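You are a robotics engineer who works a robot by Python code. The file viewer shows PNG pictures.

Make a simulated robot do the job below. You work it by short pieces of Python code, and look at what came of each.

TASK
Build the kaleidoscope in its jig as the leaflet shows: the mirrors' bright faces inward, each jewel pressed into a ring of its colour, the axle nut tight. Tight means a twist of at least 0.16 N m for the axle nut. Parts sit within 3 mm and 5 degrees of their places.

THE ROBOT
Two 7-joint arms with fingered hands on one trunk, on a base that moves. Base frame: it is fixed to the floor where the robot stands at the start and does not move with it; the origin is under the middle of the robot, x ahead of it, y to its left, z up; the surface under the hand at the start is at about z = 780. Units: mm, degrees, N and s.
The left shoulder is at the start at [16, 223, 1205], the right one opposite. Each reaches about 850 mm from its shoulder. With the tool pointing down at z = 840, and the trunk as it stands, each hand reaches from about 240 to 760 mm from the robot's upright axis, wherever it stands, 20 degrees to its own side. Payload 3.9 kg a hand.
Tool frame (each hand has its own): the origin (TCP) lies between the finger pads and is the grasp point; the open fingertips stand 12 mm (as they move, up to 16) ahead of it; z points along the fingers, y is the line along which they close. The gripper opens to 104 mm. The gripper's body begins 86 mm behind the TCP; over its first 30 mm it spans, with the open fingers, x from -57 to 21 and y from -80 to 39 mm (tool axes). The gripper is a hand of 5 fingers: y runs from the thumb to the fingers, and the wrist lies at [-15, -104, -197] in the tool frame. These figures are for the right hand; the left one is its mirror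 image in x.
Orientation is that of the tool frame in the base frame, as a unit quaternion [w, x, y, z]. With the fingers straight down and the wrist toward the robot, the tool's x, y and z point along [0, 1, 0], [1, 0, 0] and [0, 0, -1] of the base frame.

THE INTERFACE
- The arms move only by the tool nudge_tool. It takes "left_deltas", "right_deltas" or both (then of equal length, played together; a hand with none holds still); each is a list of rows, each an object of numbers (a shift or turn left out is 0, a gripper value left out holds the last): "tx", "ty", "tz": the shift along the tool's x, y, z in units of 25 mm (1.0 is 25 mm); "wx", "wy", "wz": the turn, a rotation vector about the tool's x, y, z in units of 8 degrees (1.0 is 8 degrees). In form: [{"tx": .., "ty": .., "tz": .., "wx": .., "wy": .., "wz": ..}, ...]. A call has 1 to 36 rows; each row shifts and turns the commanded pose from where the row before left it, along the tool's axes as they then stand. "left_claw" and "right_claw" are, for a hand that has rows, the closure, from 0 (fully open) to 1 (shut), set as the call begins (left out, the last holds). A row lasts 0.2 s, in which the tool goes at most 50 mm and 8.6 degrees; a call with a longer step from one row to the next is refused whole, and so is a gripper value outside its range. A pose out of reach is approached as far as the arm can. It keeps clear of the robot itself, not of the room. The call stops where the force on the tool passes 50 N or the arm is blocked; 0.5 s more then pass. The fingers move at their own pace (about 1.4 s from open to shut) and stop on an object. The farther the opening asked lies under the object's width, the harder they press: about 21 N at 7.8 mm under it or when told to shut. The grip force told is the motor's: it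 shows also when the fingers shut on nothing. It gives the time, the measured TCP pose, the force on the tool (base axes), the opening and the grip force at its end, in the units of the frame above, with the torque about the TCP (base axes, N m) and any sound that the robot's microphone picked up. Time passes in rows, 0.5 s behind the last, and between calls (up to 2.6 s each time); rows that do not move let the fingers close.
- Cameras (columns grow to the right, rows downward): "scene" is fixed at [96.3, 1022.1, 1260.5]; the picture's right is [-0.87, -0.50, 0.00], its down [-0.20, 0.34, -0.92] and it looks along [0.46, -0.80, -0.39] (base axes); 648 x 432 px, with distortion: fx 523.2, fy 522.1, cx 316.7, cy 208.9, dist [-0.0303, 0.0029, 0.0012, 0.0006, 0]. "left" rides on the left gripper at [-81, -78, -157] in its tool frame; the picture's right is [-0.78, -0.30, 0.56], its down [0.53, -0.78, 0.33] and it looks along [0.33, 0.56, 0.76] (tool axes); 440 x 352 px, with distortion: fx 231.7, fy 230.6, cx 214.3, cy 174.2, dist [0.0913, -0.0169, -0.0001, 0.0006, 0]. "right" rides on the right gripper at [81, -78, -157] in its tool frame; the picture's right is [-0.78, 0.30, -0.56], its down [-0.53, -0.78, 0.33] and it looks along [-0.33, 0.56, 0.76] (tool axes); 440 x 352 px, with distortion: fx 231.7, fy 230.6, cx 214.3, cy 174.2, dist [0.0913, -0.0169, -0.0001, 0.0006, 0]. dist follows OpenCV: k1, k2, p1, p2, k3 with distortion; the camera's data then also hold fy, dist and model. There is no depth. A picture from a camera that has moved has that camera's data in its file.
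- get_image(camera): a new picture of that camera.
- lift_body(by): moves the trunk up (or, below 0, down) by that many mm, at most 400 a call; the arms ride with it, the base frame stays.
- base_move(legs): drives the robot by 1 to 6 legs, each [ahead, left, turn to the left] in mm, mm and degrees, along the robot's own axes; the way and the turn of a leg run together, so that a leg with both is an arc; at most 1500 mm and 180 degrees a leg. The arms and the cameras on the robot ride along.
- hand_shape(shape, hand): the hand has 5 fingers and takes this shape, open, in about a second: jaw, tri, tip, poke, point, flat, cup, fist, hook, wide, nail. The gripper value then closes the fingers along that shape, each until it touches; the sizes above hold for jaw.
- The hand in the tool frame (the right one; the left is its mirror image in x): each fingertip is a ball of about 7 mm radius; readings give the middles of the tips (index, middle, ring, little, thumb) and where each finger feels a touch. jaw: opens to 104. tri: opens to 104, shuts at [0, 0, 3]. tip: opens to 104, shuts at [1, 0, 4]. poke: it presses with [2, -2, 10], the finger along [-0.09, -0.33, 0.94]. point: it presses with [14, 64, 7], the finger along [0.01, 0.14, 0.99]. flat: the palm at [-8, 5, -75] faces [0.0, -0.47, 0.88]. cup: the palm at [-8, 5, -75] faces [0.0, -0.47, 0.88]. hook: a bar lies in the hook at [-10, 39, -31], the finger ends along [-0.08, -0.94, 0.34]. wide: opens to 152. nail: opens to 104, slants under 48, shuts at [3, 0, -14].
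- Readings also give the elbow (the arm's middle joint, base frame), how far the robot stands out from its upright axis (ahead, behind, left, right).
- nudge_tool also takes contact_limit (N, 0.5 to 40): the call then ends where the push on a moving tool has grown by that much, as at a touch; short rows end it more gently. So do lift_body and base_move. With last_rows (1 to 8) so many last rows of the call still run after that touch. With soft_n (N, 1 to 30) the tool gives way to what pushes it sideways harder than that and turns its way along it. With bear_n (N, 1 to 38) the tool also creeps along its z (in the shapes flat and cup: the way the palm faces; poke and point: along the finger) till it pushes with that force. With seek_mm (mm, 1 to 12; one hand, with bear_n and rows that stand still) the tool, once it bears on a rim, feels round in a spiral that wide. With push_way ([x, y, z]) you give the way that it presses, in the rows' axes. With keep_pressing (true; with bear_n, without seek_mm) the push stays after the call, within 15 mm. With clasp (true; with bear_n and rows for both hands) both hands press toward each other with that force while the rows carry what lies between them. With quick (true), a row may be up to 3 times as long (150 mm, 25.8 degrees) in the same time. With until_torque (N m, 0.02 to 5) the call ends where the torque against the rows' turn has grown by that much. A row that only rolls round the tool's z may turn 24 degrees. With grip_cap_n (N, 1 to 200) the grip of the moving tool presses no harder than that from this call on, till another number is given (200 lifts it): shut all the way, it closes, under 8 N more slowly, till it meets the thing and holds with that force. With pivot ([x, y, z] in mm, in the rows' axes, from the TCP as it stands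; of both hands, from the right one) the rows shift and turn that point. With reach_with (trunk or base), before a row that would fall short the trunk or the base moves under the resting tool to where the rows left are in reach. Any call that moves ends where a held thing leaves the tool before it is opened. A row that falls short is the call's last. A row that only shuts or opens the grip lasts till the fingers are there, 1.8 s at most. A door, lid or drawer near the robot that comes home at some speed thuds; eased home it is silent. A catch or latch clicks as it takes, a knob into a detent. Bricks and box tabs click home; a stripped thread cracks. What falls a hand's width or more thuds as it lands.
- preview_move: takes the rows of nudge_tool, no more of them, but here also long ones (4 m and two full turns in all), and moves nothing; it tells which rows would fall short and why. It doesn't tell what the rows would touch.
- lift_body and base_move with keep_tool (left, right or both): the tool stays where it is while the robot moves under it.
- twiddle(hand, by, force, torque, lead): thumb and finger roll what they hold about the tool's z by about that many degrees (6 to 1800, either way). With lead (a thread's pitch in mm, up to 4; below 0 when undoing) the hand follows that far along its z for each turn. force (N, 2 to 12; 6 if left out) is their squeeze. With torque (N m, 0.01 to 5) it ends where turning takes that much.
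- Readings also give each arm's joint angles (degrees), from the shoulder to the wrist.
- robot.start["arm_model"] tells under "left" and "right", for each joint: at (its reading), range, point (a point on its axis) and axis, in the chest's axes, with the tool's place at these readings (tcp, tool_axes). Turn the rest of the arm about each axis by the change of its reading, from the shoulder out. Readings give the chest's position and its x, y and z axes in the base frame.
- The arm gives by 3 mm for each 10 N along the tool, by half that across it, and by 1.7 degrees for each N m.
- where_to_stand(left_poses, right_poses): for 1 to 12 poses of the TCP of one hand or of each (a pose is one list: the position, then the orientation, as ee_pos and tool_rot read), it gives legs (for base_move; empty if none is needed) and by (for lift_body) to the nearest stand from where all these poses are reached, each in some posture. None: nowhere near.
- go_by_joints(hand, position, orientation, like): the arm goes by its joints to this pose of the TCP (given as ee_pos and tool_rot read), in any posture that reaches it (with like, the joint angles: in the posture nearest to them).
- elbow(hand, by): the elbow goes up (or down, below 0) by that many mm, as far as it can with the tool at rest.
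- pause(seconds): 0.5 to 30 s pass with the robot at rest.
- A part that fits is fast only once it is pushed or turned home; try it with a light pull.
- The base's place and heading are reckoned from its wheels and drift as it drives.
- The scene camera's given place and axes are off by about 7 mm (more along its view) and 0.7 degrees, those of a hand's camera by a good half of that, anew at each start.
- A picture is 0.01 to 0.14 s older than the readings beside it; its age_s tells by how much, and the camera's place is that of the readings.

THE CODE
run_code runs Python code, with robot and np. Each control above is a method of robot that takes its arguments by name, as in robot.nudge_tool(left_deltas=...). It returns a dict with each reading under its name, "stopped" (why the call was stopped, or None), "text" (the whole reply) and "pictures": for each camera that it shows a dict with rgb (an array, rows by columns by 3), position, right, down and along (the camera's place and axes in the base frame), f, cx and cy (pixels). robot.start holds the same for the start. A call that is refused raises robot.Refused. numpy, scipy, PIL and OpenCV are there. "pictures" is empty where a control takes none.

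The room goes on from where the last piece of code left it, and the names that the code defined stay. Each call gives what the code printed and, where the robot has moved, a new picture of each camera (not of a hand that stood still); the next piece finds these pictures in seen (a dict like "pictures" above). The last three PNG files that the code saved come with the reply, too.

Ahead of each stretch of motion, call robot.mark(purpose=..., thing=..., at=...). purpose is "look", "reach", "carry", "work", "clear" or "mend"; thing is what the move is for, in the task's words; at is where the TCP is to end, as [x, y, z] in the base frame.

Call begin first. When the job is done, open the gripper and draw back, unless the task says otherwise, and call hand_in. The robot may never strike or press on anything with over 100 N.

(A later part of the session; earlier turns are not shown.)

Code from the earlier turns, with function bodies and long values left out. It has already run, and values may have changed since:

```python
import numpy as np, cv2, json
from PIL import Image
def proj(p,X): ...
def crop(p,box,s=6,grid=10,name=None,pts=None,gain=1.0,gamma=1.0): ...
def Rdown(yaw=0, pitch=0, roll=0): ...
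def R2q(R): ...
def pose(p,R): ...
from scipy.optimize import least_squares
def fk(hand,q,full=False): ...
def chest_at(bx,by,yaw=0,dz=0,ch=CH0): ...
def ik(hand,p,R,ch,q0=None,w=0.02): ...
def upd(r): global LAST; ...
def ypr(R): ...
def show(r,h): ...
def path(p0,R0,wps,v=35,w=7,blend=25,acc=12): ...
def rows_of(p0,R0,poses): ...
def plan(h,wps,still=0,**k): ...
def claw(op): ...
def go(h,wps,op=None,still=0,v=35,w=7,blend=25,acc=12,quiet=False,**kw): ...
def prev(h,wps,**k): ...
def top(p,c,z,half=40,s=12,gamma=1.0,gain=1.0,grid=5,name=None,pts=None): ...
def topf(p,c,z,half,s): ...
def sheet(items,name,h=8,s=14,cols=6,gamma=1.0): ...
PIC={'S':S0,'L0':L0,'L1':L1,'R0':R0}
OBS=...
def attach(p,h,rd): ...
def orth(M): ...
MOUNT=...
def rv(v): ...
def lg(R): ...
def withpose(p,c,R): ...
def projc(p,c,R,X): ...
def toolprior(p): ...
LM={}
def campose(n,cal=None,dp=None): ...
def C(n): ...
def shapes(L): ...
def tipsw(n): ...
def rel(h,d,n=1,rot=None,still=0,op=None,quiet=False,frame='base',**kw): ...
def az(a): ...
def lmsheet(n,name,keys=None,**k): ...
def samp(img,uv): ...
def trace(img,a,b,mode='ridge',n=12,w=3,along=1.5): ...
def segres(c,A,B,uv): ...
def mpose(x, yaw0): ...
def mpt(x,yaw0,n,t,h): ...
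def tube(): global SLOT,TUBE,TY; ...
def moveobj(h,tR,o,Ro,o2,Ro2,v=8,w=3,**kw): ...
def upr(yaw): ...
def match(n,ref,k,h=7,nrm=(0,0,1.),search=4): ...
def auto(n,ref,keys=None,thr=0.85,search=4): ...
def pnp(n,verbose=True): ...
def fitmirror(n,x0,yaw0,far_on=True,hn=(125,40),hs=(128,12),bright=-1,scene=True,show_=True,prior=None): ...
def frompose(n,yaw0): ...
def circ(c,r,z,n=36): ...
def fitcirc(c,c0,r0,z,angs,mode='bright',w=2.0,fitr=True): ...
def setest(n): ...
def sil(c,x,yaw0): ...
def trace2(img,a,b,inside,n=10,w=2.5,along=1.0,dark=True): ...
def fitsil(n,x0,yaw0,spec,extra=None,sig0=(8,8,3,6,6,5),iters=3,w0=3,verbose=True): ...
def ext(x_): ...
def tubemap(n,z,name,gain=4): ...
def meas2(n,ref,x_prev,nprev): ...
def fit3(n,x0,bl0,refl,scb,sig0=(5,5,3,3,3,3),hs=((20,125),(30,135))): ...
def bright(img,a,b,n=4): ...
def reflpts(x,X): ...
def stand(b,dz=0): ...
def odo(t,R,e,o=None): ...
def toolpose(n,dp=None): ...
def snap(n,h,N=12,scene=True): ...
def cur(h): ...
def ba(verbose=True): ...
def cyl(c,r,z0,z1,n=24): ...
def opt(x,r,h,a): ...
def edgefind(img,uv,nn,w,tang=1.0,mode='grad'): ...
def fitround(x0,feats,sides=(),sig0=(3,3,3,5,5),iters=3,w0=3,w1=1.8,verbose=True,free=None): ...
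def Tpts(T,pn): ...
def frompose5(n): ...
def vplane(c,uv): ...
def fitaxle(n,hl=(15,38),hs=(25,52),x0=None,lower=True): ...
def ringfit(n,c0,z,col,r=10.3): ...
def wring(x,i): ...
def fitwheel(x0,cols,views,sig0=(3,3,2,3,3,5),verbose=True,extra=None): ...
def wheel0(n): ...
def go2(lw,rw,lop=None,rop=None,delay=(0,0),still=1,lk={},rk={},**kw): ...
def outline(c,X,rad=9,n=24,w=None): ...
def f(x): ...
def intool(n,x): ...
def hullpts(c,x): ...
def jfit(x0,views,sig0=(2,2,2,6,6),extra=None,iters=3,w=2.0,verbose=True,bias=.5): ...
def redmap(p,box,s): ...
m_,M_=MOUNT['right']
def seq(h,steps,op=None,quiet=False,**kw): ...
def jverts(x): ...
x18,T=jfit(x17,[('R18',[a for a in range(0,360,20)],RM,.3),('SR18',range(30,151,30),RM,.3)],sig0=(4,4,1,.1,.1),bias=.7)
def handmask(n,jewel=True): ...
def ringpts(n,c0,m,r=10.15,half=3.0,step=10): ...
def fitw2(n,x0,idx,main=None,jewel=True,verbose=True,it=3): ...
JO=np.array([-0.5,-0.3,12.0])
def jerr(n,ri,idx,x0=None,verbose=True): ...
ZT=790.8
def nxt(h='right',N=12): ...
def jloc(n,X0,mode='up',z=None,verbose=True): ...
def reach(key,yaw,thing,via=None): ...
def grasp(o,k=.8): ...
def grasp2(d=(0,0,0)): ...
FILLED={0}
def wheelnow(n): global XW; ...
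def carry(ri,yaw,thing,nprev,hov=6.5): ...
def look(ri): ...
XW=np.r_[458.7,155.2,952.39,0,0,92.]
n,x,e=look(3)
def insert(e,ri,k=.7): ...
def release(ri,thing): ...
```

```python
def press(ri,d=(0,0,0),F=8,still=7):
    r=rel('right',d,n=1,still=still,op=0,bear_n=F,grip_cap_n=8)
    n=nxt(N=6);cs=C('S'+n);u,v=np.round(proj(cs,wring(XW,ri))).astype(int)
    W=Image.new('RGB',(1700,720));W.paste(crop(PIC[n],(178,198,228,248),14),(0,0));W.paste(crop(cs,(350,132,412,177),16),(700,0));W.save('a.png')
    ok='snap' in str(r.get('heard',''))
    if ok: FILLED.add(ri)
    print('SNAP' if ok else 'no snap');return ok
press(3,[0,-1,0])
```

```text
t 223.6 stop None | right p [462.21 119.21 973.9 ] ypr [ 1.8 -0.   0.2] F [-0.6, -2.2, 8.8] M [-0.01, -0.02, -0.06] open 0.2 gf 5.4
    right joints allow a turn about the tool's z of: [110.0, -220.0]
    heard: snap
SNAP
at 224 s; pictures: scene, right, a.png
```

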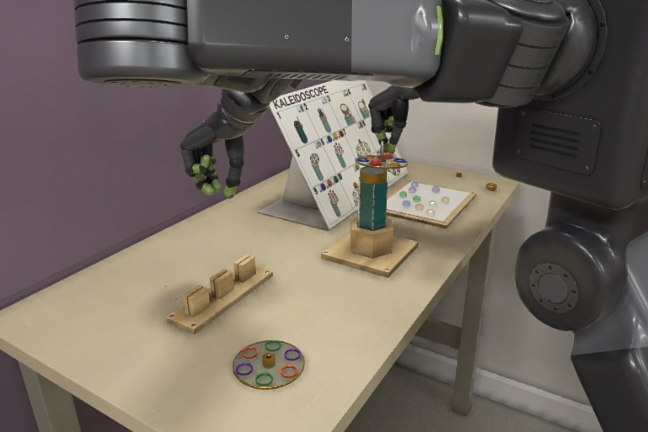

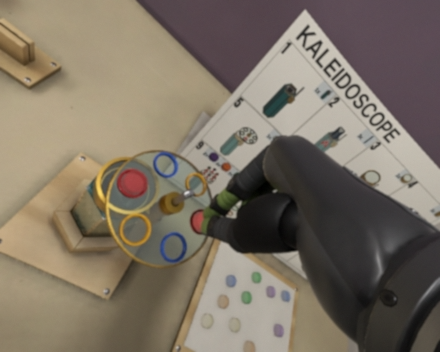

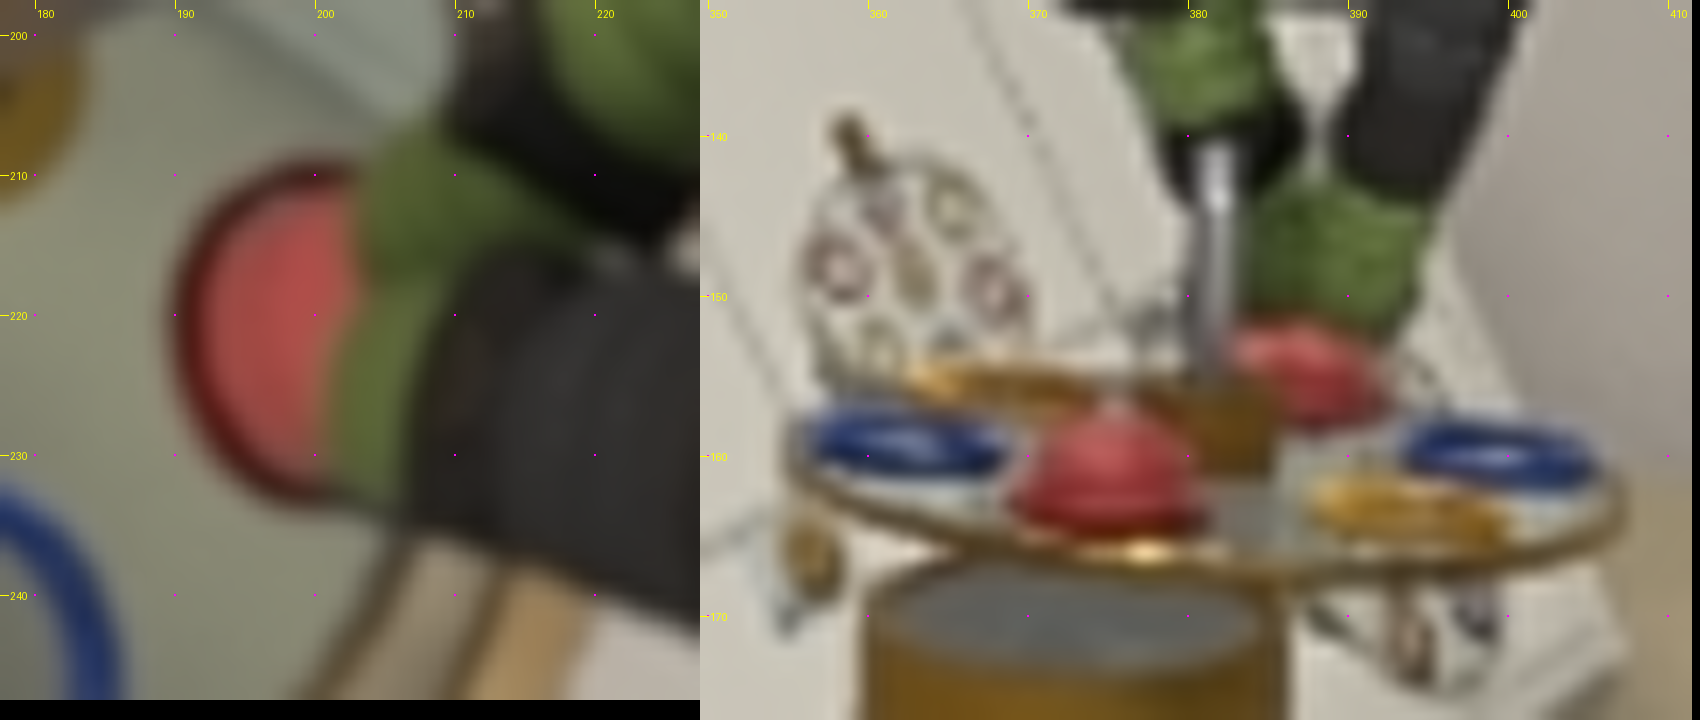

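```python
for ri,yaw in[(5,-56),(5,124),(2,-56),(1,64),(4,64)]:
    Rg=Rdown(yaw);tg=wring(XW,ri)+[0,0,12];p,R=cur('right')
    rows=rows_of(p,R,[(p+[0,0,60],R),(tg+[0,0,60],Rg),(tg,Rg)])
    print(ri,yaw,robot.preview_move(right_deltas=rows)['text'].split('\n')[0], 'cam',np.round(tg+Rg@m_))
p,R=cur('left');print('left cam',np.round(p+R@MOUNT['left'][0]),'left wrist',np.round(p+R@[15,-104,-197]))
for k in 'Y1 Y2 B1 B2 P1 P2 G1 G2 O1 O2'.split(): print(k,np.round(LM[k],1))
```

```text
5 -56 every row is in reach cam [ 512.  284. 1127.]
5 124 every row is in reach cam [ 465.   64. 1127.]
2 -56 every row is in reach cam [ 453.  246. 1127.]
1 64 every row is in reach cam [ 321.  137. 1127.]
4 64 every row is in reach cam [ 383.  104. 1127.]
left cam [ 544.  343. 1119.] left wrist [ 518.  439. 1160.]
Y1 [422.2 -70.  795.7]
Y2 [410.6 -20.3 794.8]
B1 [ 502.6 -170.9  793.9]
B2 [476.  -42.7 794.4]
P1 [ 495.  -132.9  794.1]
P2 [ 445.1 -163.4  794.1]
G1 [503.4 -94.1 794.8]
G2 [465.  -81.8 794.9]
O1 [ 403.2 -107.6  795. ]
O2 [443.  -38.7 794.5]
at 224 s; pictures: scene
```

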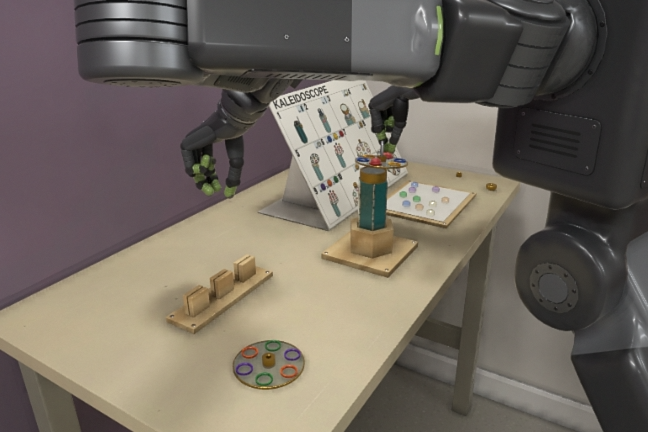

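```python
n,x,o=reach('Y2',35,'yellow jewel')
```

```text
t 226.2 stop None | right p [408.69 -21.74 812.3 ] ypr [35.2  0.6 -0.2] F [0.8, 0.1, 0.1] M [-0.01, 0.02, -0.02] open 29.2 gf 0.0
    right joints allow a turn about the tool's z of: [110.0, -180.0]
R35 {'t5': 0.28}
jewel [406.7 -15.2 790.8] in tool [ 5.92  2.6  21.57] n 24 bias 0.73 rms 6425888.65
tcp [408.1 -21.4 812.4] aim [410.64 -20.26 816.  ]
at 226 s; pictures: scene, right, a.png
```

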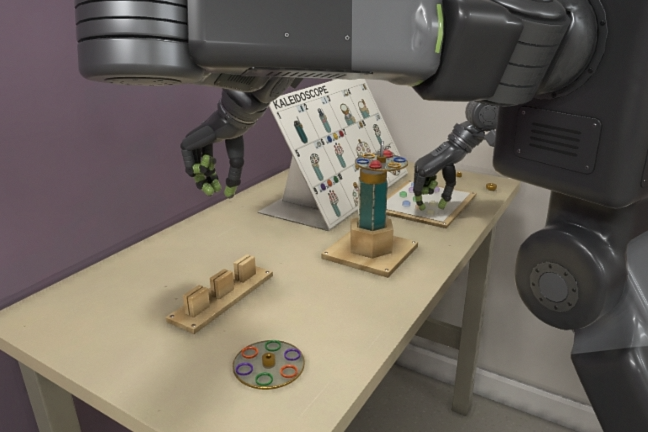

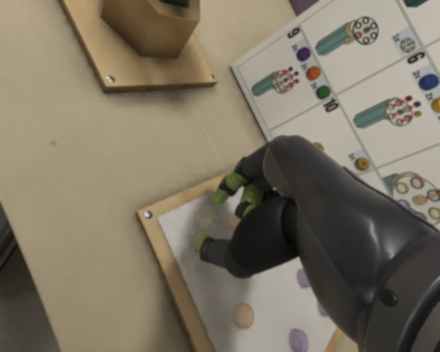

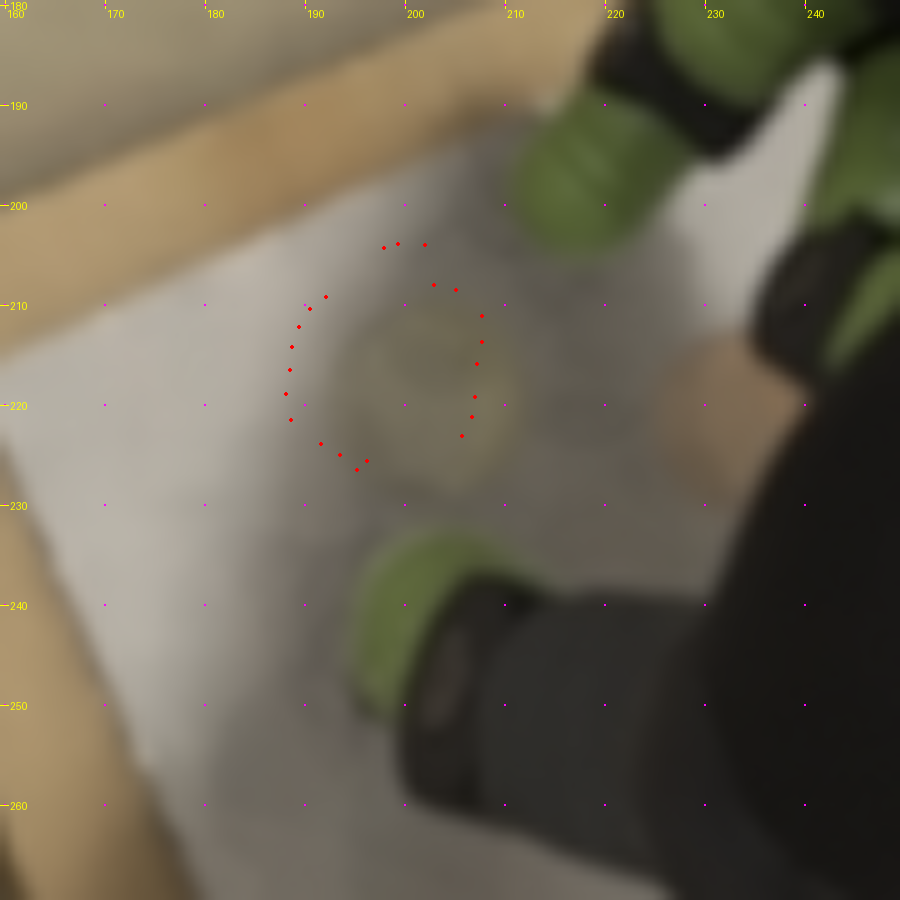

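```python
CD={'Y':(-.5,-.5,1),'R':(-1,1,0),'B':(1,0,-1),'G':(.5,-1,.5),'P':(-.5,1,-.5),'O':(-1,0,1)}
JC=['Y']
def chroma(n,col):
    im=PIC[n]['f32'];v=100*np.log(np.clip(im,8,255))@np.array(CD[col],float);return np.repeat(v[...,None],3,2).astype(np.float32)
def jloc(n,X0,z=None,verbose=True,col=None,rng=5):
    col=col or JC[0];c=C(n);ch=chroma(n,col);m=cv2.dilate(handmask(n,False),np.ones((5,5),np.uint8));z=ZT if z is None else z
    x=np.r_[X0[:2],z,0,0];D=np.array([[np.cos(a),np.sin(a)] for a in np.radians(np.arange(0,360,15))]);b=0.5
    def pts_(x):
        uv=proj(c,jverts(x));q=uv[np.argmax(uv@D.T,0)];ij=np.round(q).astype(int);return q,m[ij[:,1],ij[:,0]]==0
    def score(x):
        q,ok=pts_(x);return ((samp(ch,q+1.*D)[:,0]-samp(ch,q-2.2*D)[:,0]).clip(-5,30)*ok).sum()
    x=max((x+[a,b_,0,0,0] for a in np.arange(-rng,rng+.1,1) for b_ in np.arange(-rng,rng+.1,1)),key=score)
    for it in range(3):
        q,ok=pts_(x);P=np.array([edgefind(ch,u-.5*d,d,2.,tang=1.,mode='up') for u,d in zip(q[ok],D[ok])])
        g=np.abs(((P-q[ok])*D[ok]).sum(1))<3;P=P[g];Dk=D[ok][g]
        f=lambda d:np.r_[((proj(c,jverts(x+[d[0],d[1],0,0,0]))@Dk.T).max(0)-(P*Dk).sum(1)-d[2])/.25,(d[2]-.6)/.3]
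        s=least_squares(f,[0,0,b],loss='soft_l1');x=x+[s.x[0],s.x[1],0,0,0];b=s.x[2]
    o=intool(n,x)[0]
    if verbose: print('jewel',np.round(x[:3],1),'in tool',np.round(o,2),'n',len(P),'bias %.2f rms %.2f'%(b,.25*s.fun[:-1].std()))
    return x,o,P
for n_ in('R17','R18'): jloc(n_,x18,col='R')
n='R35';auto(n,'R10',['j4','t3'],thr=.8)
if OBS[n]: pnp(n)
x,o,P=jloc(n,LM['Y2']);print(toolpose(n)[0])
q=dict(PIC[n]);q['f32']=np.clip(128+6*(chroma(n,'Y')+15),0,255)
W=Image.new('RGB',(1400,700));W.paste(crop(PIC[n],(170,185,240,255),10,pts=P,gain=1.5),(0,0));W.paste(crop(q,(170,185,240,255),10,pts=hullpts(C(n),x)),(700,0));W.save('a.png')
```

```text
jewel [ 454.  -122.8  790.8] in tool [ 5.24 -3.15 21.48] n 23 bias 1.08 rms 0.16
jewel [ 453.9 -123.4  790.8] in tool [-0.98 -0.12 12.2 ] n 24 bias 0.92 rms 0.16
R35 {'j4': 0.4, 't3': 0.64}
jewel [409.  -19.7 790.8] in tool [ 0.96  1.89 21.59] n 24 bias 0.71 rms 0.13
[408.14 -21.37 812.41]
at 226 s; pictures: a.png
```

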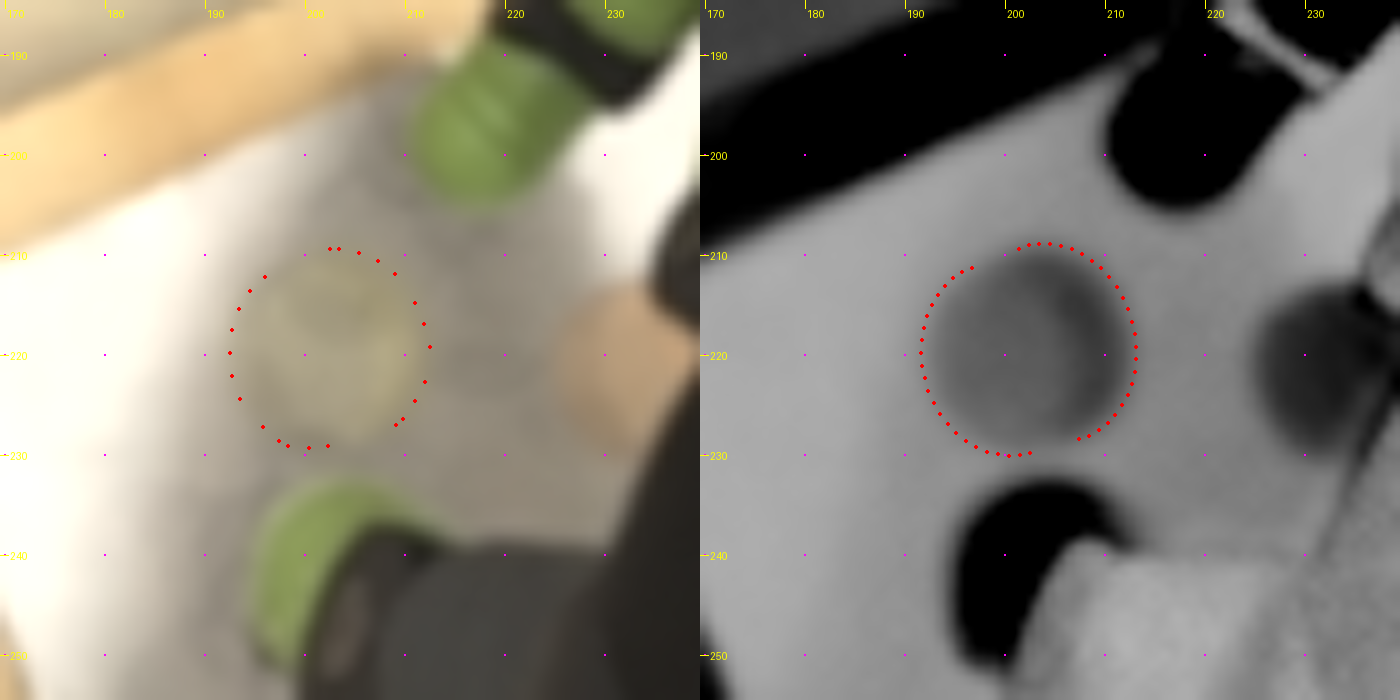

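```python
ZT=790.1
def grasp(o,k=.7):
    p,R=cur('right');d=R@np.array([(o[0]+.3)*k,(o[1]+.2)*k,0]);dz=-(o[2]-12-1.5)
    r=seq('right',[(d+[0,0,dz*.4],2),([0,0,dz*.6],2)])
    n=nxt(N=8);t,R=toolpose(n);x,o2,P=jloc(n,t+R@np.array([0,0,12.]),rng=3)
    e=np.array([o2[0]+.3,o2[1]+.2,0]);e=np.where(np.abs(e)>.7,e,0)
    return grasp2(R@e*.8+[0,0,-max(o2[2]-13.2,0)])
x,o,P=jloc(n,LM['Y2'])
n=grasp(o)
```

```text
jewel [409.4 -19.8 790.1] in tool [ 0.64  2.19 22.29] n 24 bias 0.68 rms 0.12
t 227.5 stop None | right p [410.18 -20.63 805.7 ] ypr [35.2  0.6 -0.2] F [-0.6, -0.5, 0.3] M [0.02, -0.02, 0.0] open 29.2 gf 0.0
    right joints allow a turn about the tool's z of: [110.0, -180.0]
jewel [410.5 -20.  790.1] in tool [-0.25  0.82 15.48] n 24 bias 0.81 rms 0.29
t 228.9 stop None | right p [411.96 -18.82 802.5 ] ypr [35.2  0.1 -0.2] F [-0.1, -0.2, 4.6] M [0.04, -0.07, 0.01] open 26.8 gf 0.0
    right_touch: [[3.2, 22.6, 12.2], -, -, -, -]
    right joints allow a turn about the tool's z of: [110.0, -180.0]
jewel [410.8 -19.9 790.1] in tool [-0.05 -1.67 12.1 ] n 23 bias 0.91 rms 0.43
t 230.6 stop None | right p [411.37 -19.82 802.  ] ypr [35.2  0.5 -0.3] F [-0.1, 0.5, 1.3] M [0.03, -0.04, 0.0] open 11.8 gf 5.3
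    right_touch: [[1.3, 7.7, 5.6], -, -, -, [0.9, -10.9, 4.0]]
    right joints allow a turn about the tool's z of: [110.0, -180.0]
at 231 s; pictures: scene, right, a.png
```

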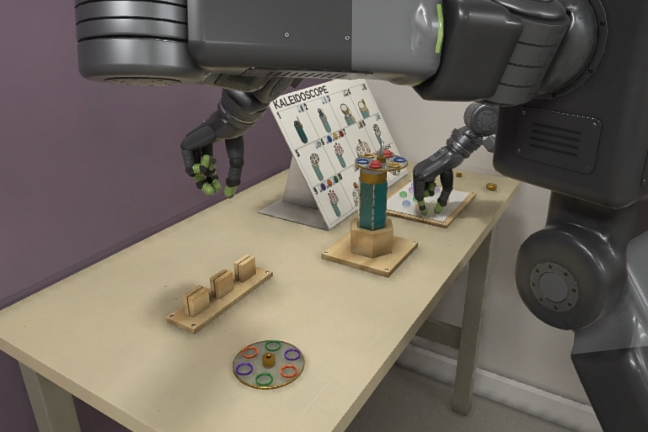

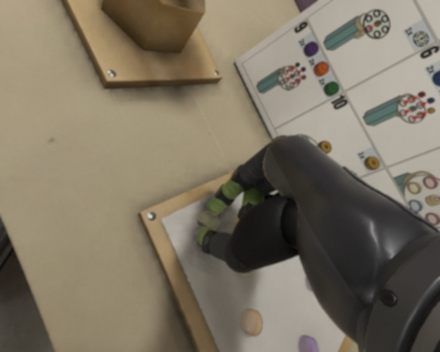

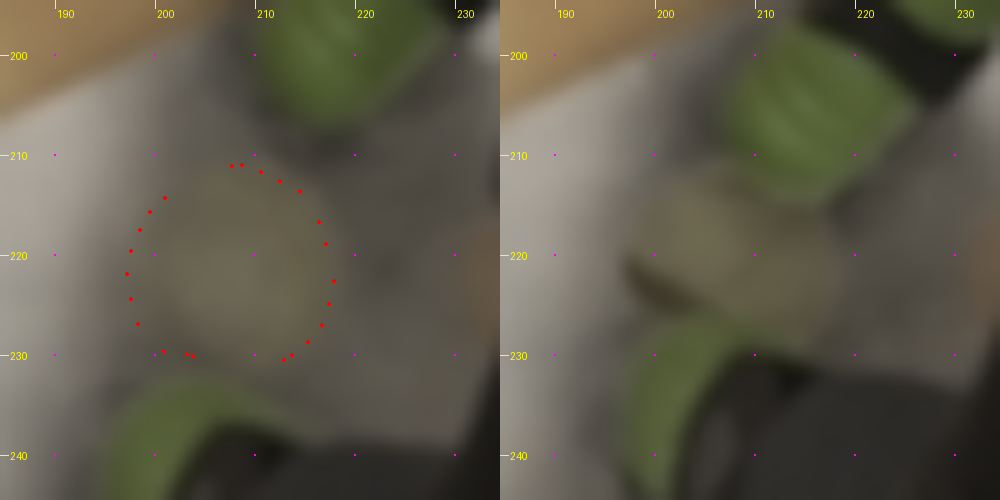

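```python
def greenness(n):
    im=np.clip(PIC[n]['f32'],8,255);v=np.log(im)@np.array([0,1,-1.]);return np.clip((v-.3)/.3,0,1).astype(np.float32)
def fshift(n,ref='R22'):
    """shift of index and thumb tips along tool y against a reference picture"""
    c=C(ref);t,R=toolpose(ref);out=[]
    A=np.repeat(greenness(ref)[...,None],3,2);B=np.repeat(greenness(n)[...,None],3,2)
    for y,box in((12.5,(207,195,227,213)),(-15,(195,226,205,244))):
        u0=proj(c,t+R@np.array([0,y,3.]));dv=proj(c,t+R@np.array([0,y+1,3.]))-u0
        U=np.stack(np.meshgrid(np.arange(box[0],box[2],1.),np.arange(box[1],box[3],1.)),-1).reshape(-1,2);a=samp(A,U)[:,0]
        ss=np.arange(-3,3.01,.1);out.append(ss[np.argmin([((samp(B,U+s*dv)[:,0]-a)**2).sum() for s in ss])])
    return np.array(out)
for n_ in('R19','R20','R21','R29','R30','R31',n): print(n_,fshift(n_))
JX=[-0.1]
def look(ri):
    global JO
    n=nxt();auto(n,'R15',['j1','j3','j4','t3'],thr=.85)
    if OBS[n]: pnp(n)
    fs=fshift(n);JO=np.array([JX[0],-0.15+fs.mean(),12.]);print('fingers',fs,'JO',JO)
    idx=[i for i in range(6) if i not in FILLED]
    x,e,P=jerr(n,ri,idx);t,R=toolpose(n);cs=C('S'+n);xj=np.r_[t+R@JO,0,0]
    u,v=np.round(proj(cs,wring(x,ri))).astype(int)
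    W=Image.new('RGB',(1600,800));W.paste(crop(PIC[n],(165,175,255,275),8,pts=np.r_[proj(C(n),P),hullpts(C(n),xj),proj(C(n),circ(wring(x,ri),10.15,wring(x,ri)[2],12))]),(0,0))
    W.paste(crop(cs,(u-20,v-22,u+20,v+14),22,pts=np.r_[hullpts(cs,xj),proj(cs,circ(wring(x,ri),10.15,wring(x,ri)[2],24))]),(720,0));W.save('a.png')
    return n,x,e
n,x,e=carry(1,62,'yellow jewel',n)
```

```text
R19 [-0.2  0.3]
R20 [0.  0.3]
R21 [ 0.  -0.1]
R29 [-0.8  0.5]
R30 [-0.6  0.1]
R31 [-0.6  0.1]
R38 [-1.9 -0.7]
wheel az 96.1
t 234.1 stop None | right p [425.79 169.51 978.1 ] ypr [61.9 -0.3 -0.1] F [0.2, 0.0, 0.2] M [0.02, 0.01, 0.02] open 12.0 gf 5.2
    right_touch: [[-0.1, 7.1, 4.5], -, -, -, [1.1, -11.1, 5.1]]
    right joints allow a turn about the tool's z of: [150.0, -180.0]
R39 {'j1': 0.21, 'j4': 0.77, 't3': 0.0}
fingers [-1.8 -1.5] JO [-0.1 -1.8 12. ]
wheel [459.7  156.64 952.39   0.     0.    96.13] {1: (0, 0, 0), 2: (22, 10.25, 0.13), 4: (0, 0, 0), 5: (0, 0, 0)}
tcp [425.8 169.4 978.4] err [ 2.64  3.01 -8.69]
at 234 s; pictures: scene, right, a.png
```

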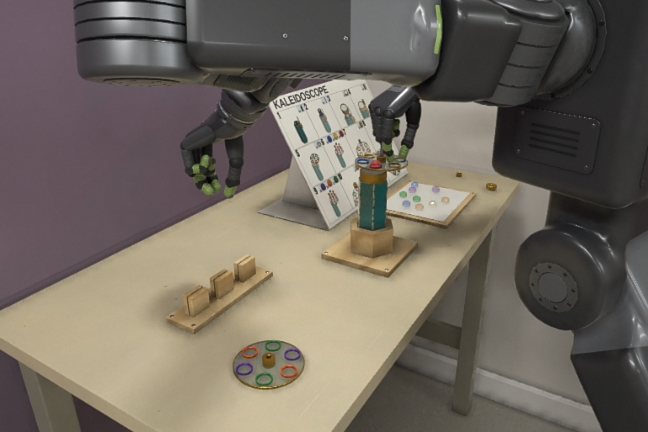

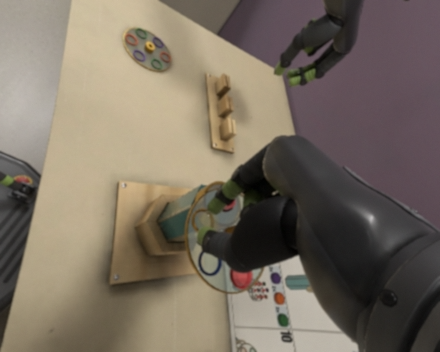

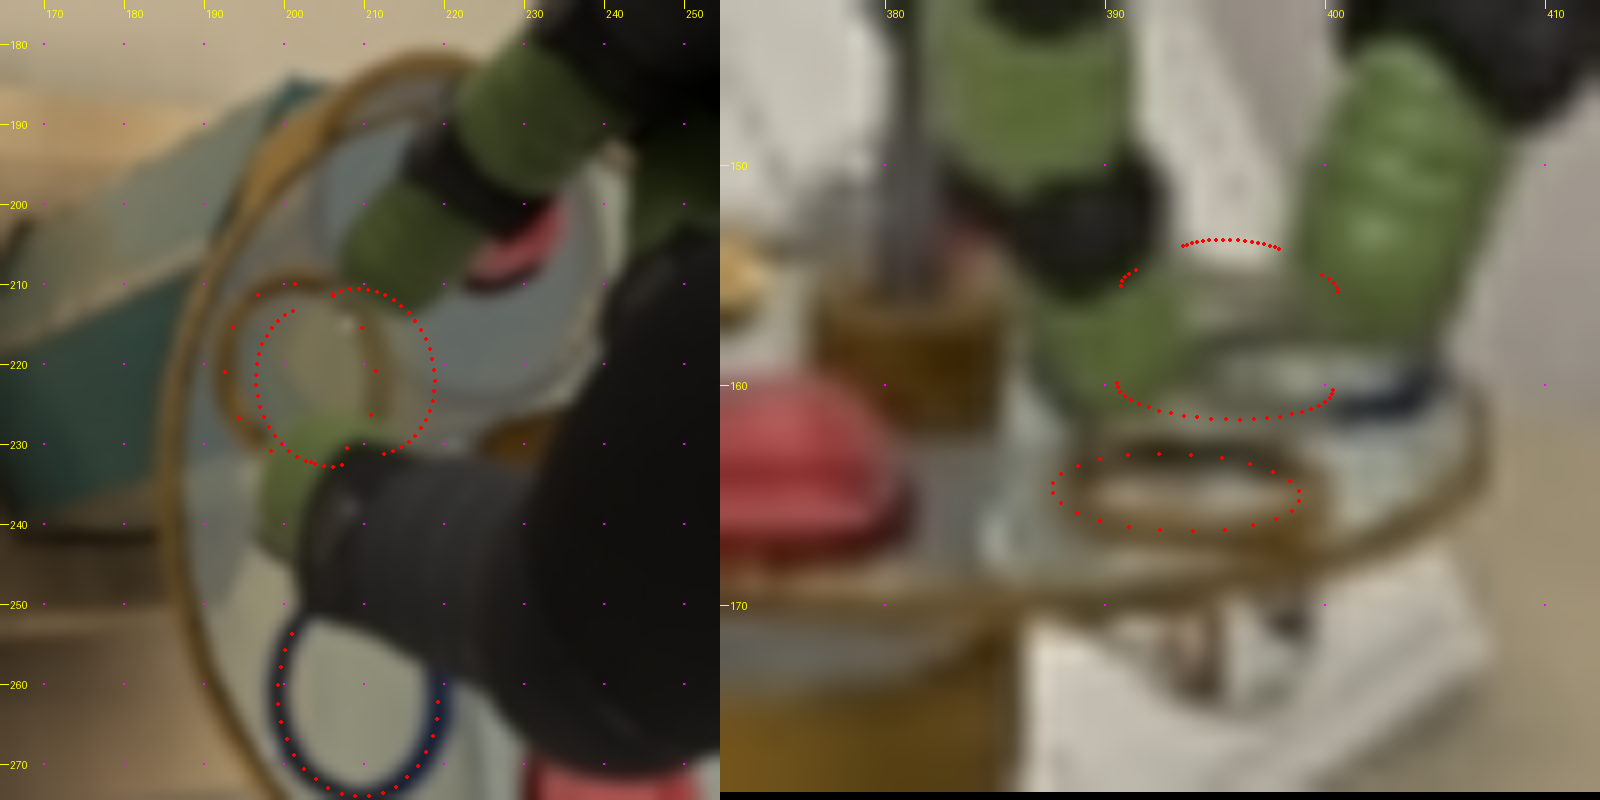

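```python
_fitw2=fitw2
JMASK=[False]
def jerr(n,ri,idx,x0=None,verbose=True):
    x,P,m=fitw2(n,XW if x0 is None else x0,idx,main=ri,verbose=verbose,jewel=JMASK[0])
    t,R=toolpose(n);jb=t+R@JO;e=wring(x,ri)-jb
    print('tcp',np.round(t,1),'err',np.round(e,2));return x,e,P
x,e,P=jerr(n,1,[1,2])
r=seq('right',[([e[0]*.85,e[1]*.85,e[2]+4.5],2),([0,0,0],1)])
n,x,e=look(1)
```

```text
wheel [459.82 156.49 952.39   0.     0.    95.77] {1: (23, 10.22, 0.16), 2: (22, 10.26, 0.12)}
tcp [425.8 169.4 978.4] err [ 2.85  3.05 -8.69]
t 235.7 stop None | right p [428.36 172.33 973.3 ] ypr [61.9 -0.3 -0.1] F [-0.6, 0.4, -0.7] M [-0.01, -0.01, 0.0] open 12.0 gf 4.9
    right_touch: [[0.6, 7.2, 5.7], -, -, -, [1.4, -10.7, 4.7]]
    right joints allow a turn about the tool's z of: [150.0, -180.0]
R40 {'j1': 0.22, 'j4': 0.76, 't3': 0.0}
fingers [-1.8 -0.8] JO [-0.1  -1.45 12.  ]
wheel [459.45 155.93 952.39   0.     0.    95.53] {1: (23, 10.3, 0.22), 2: (24, 10.25, 0.1), 4: (0, 0, 0), 5: (0, 0, 0)}
tcp [428.5 172.2 973.4] err [-0.31 -0.45 -3.67]
at 236 s; pictures: scene, right, a.png
```

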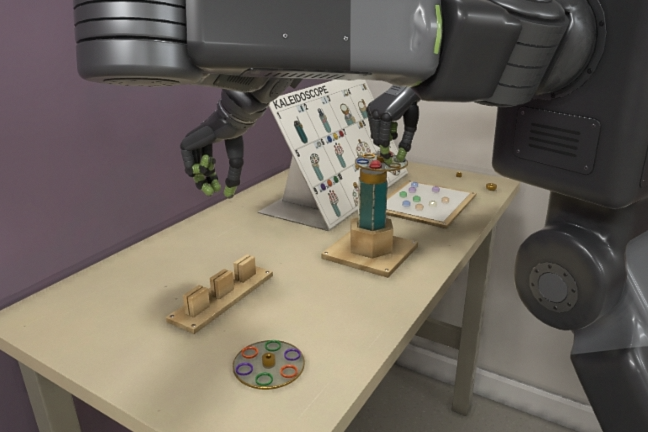

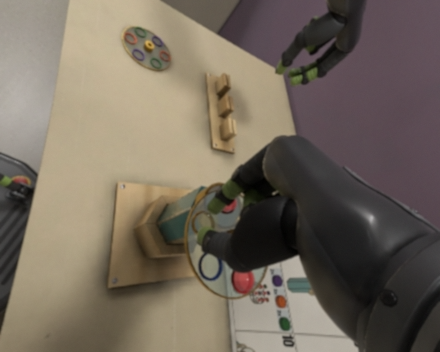

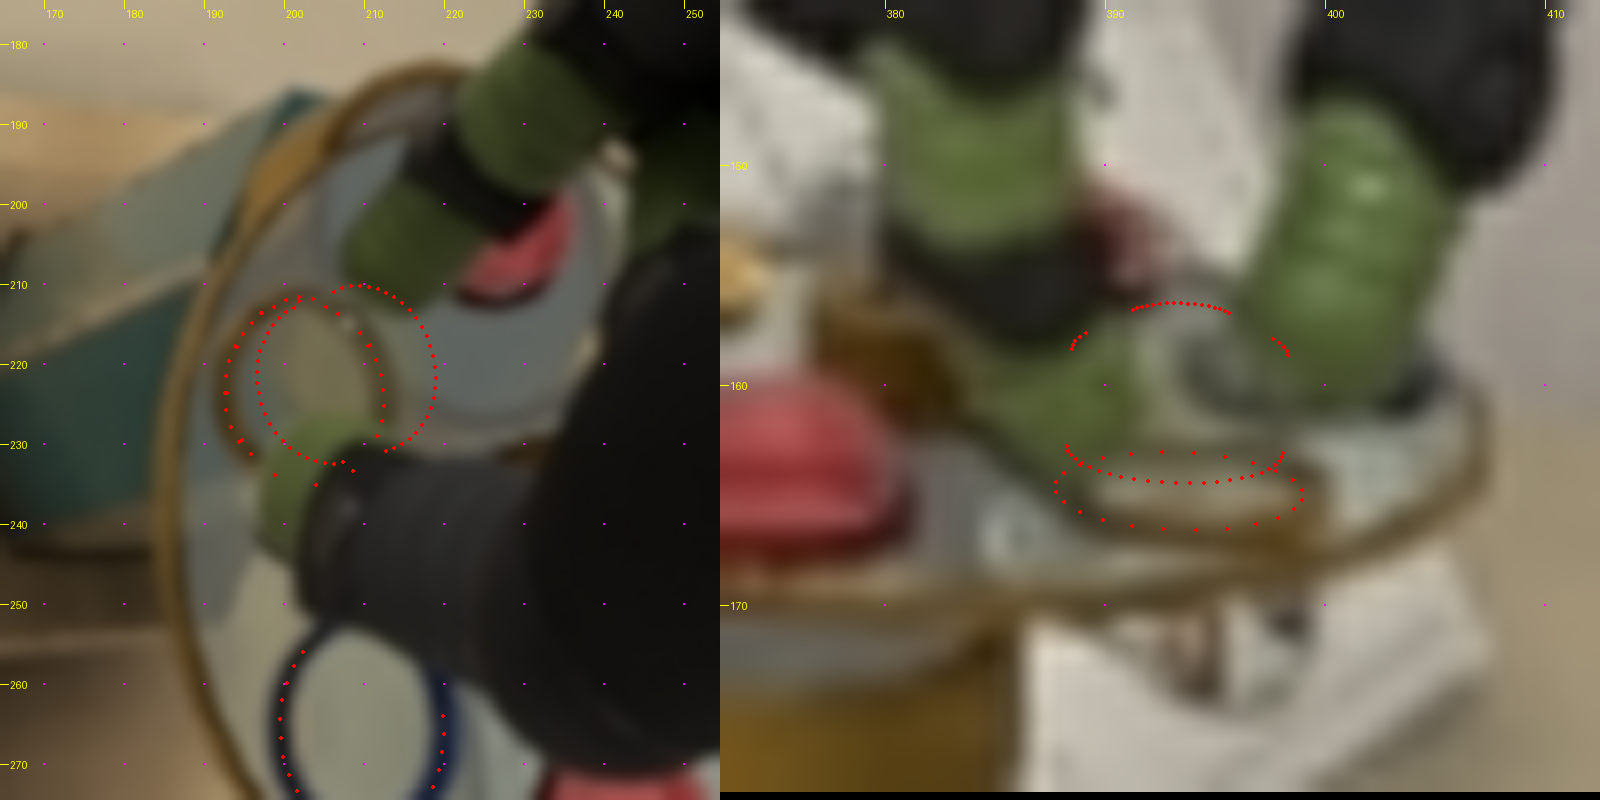

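```python
n=insert(e*[.5,.5,1],1)
```

```text
t 237.1 stop None | right p [429.07 171.43 968.5 ] ypr [61.9 -0.3 -0.1] F [0.5, 1.4, 1.2] M [0.01, 0.03, 0.01] open 12.1 gf 5.3
    right_touch: [[0.1, 6.5, 4.8], -, -, -, [-0.1, -11.4, 4.2]]
    right joints allow a turn about the tool's z of: [150.0, -180.0]
tcp [428.6 171.3 968.4]
at 237 s; pictures: scene, right, a.png
```

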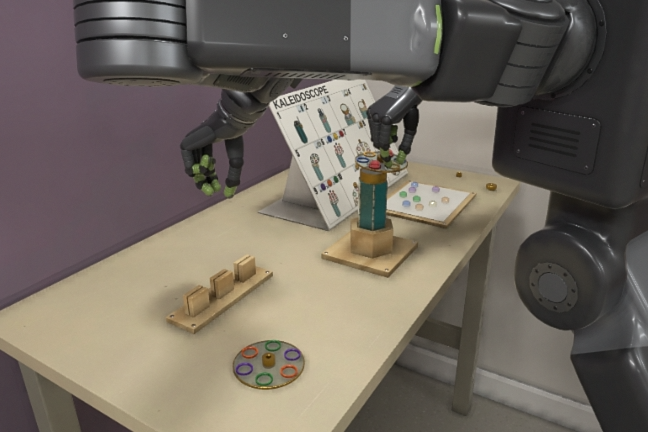

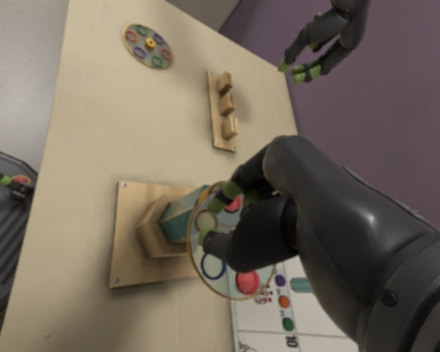

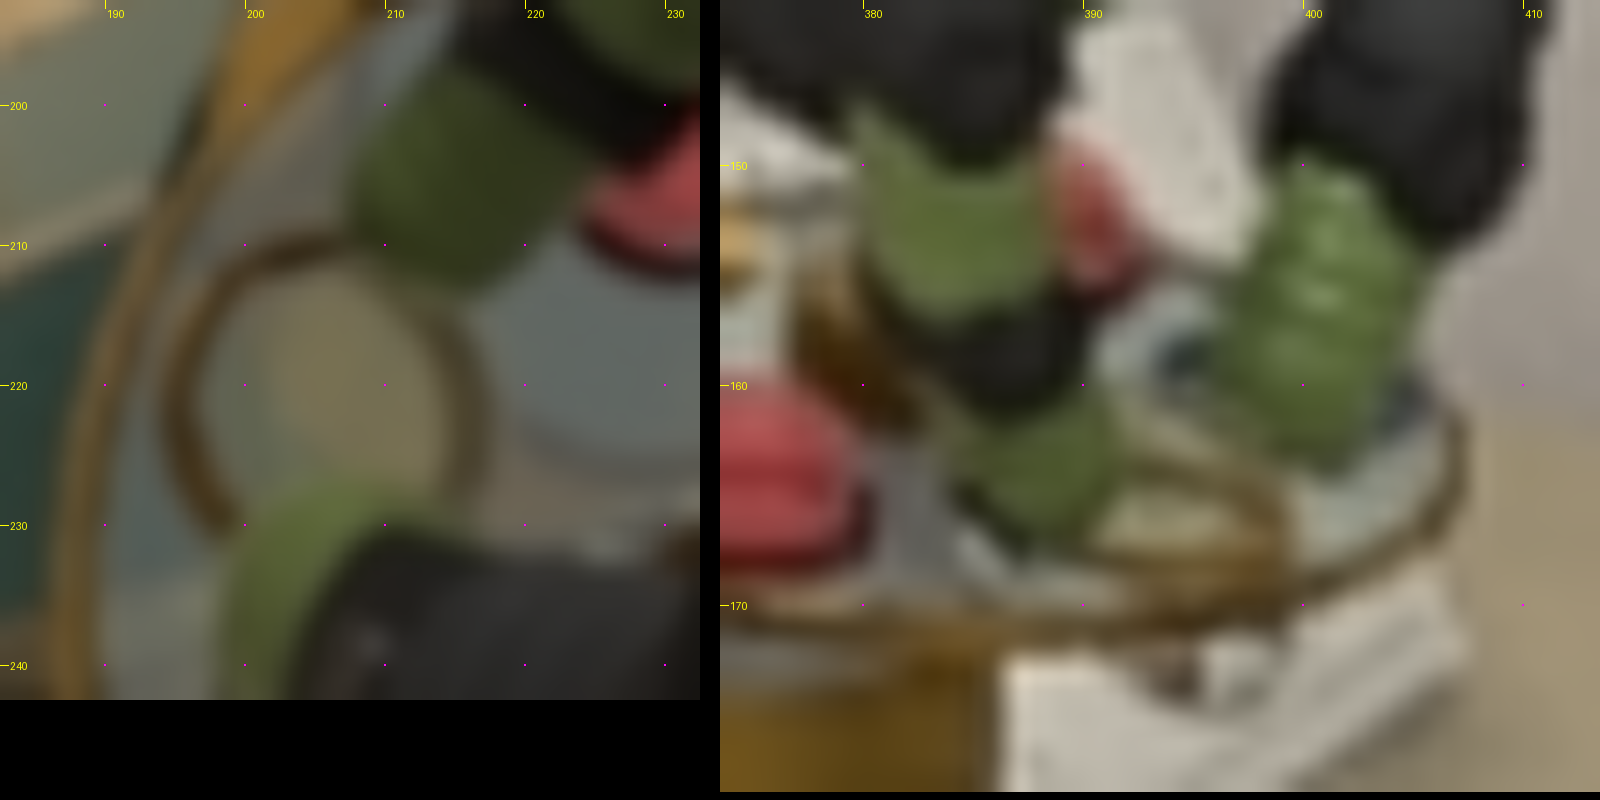

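```python
def release(ri,thing):
    p,R=cur('right')
    robot.mark(purpose='work',thing=thing,at=[round(float(v),1) for v in p+[0,0,7]])
    r=seq('right',[([0,0,0],2),(R@np.array([JO[0]-.3,JO[1]+1.0,0])+[0,0,13.5],3)],op=21)
    n=nxt();t,R=toolpose(n);print('tcp',np.round(t,1))
    cs=C('S'+n);u,v=np.round(proj(cs,wring(XW,ri))).astype(int)
    W=Image.new('RGB',(1600,800));W.paste(crop(PIC[n],(178,198,228,248),14,gain=1.3),(0,0));W.paste(crop(cs,(u-20,v-22,u+20,v+14),22),(720,0));W.save('a.png')
    return n
n=release(1,'yellow jewel')
```

```text
t 239.4 stop None | right p [430.67 171.55 980.7 ] ypr [61.9 -0.3 -0.1] F [-0.6, -0.2, 0.1] M [-0.03, 0.01, -0.01] open 21.6 gf 0.1
    right joints allow a turn about the tool's z of: [170.0, -180.0]
tcp [430.5 171.8 980.9]
at 239 s; pictures: scene, right, a.png
```

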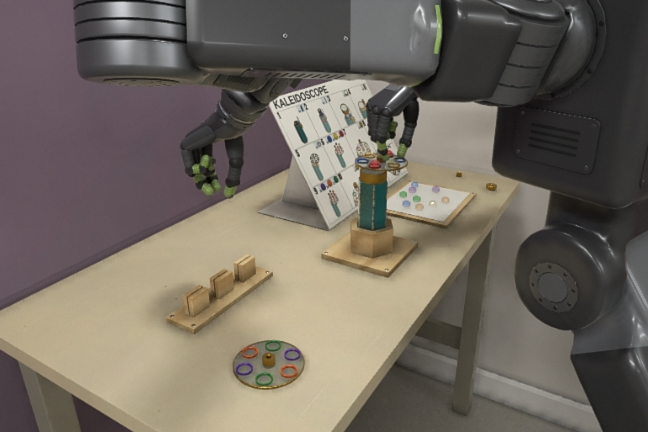

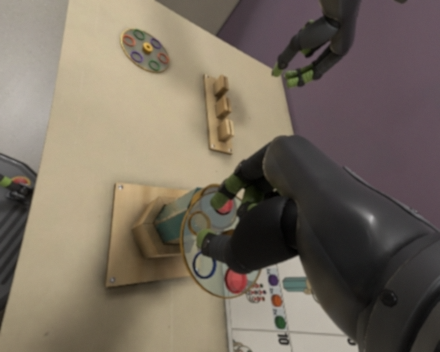

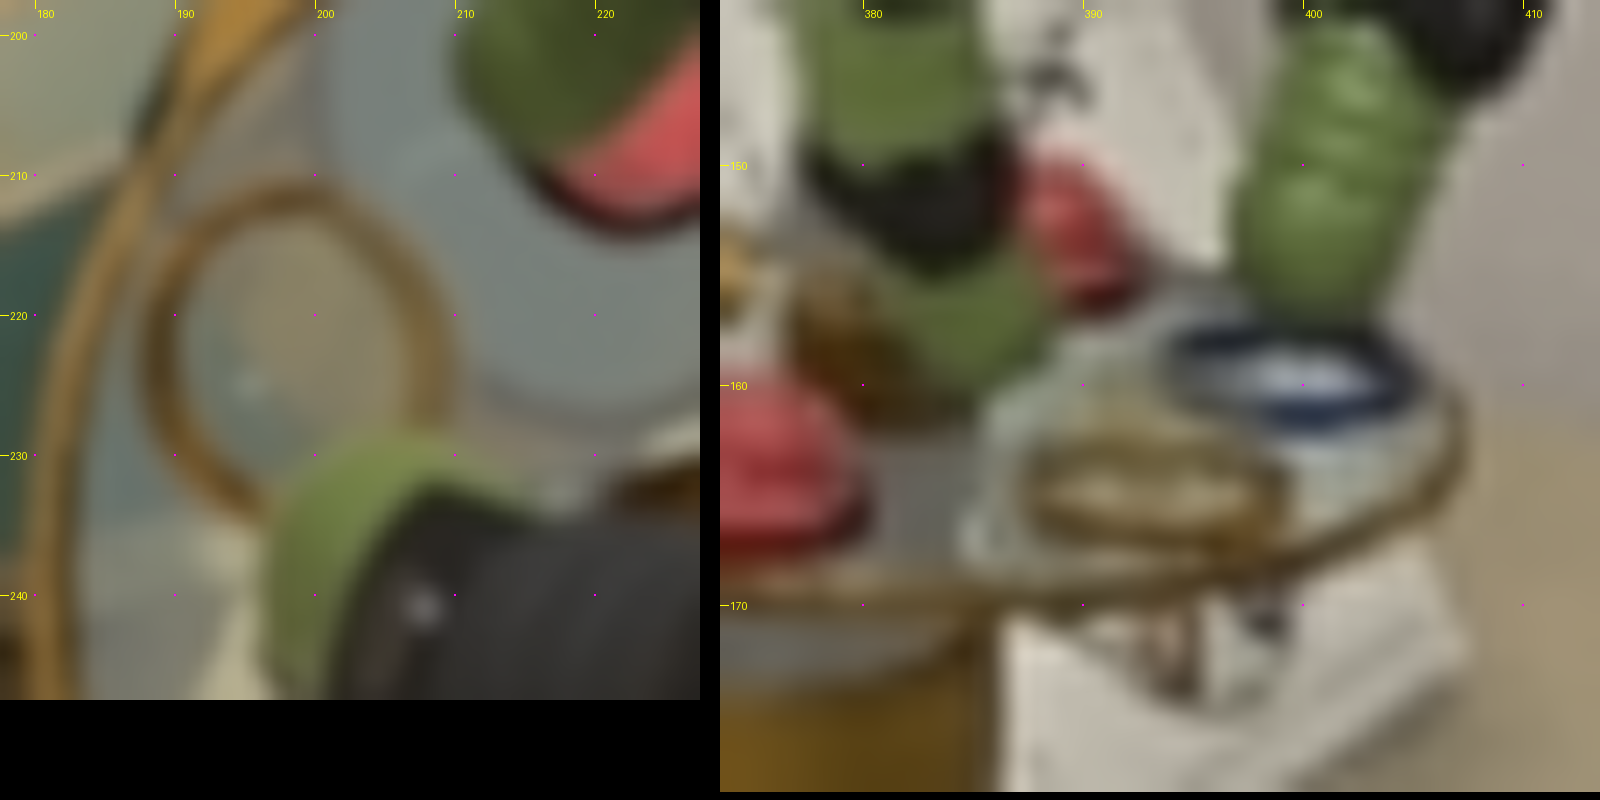

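```python
def ringintool(n,ri):
    idx=sorted(set([i for i in range(6) if i not in FILLED]+[ri]))
    x,P,m=fitw2(n,XW,idx,main=ri,jewel=False);t,R=toolpose(n);o=R.T@(wring(x,ri)-t);print('ring in tool',np.round(o,1));return o,R
o,R=ringintool(n,1)
press(1,R@np.array([o[0]-.5,o[1]+1.1,0])*.7)
```

```text
wheel [461.16 155.79 952.39   0.     0.    93.03] {1: (28, 10.19, 0.21), 2: (25, 10.32, 0.12), 4: (0, 0, 0), 5: (0, 0, 0)}
ring in tool [ 0.4 -0.5 23.2]
t 242.0 stop None | right p [428.66 172.43 976.  ] ypr [61.9 -0.4 -0.1] F [-2.0, -0.4, 8.2] M [-0.06, 0.05, 0.04] open 0.1 gf 4.9
    right joints allow a turn about the tool's z of: [150.0, -180.0]
    heard: snap
SNAP
at 242 s; pictures: scene, right, a.png
```

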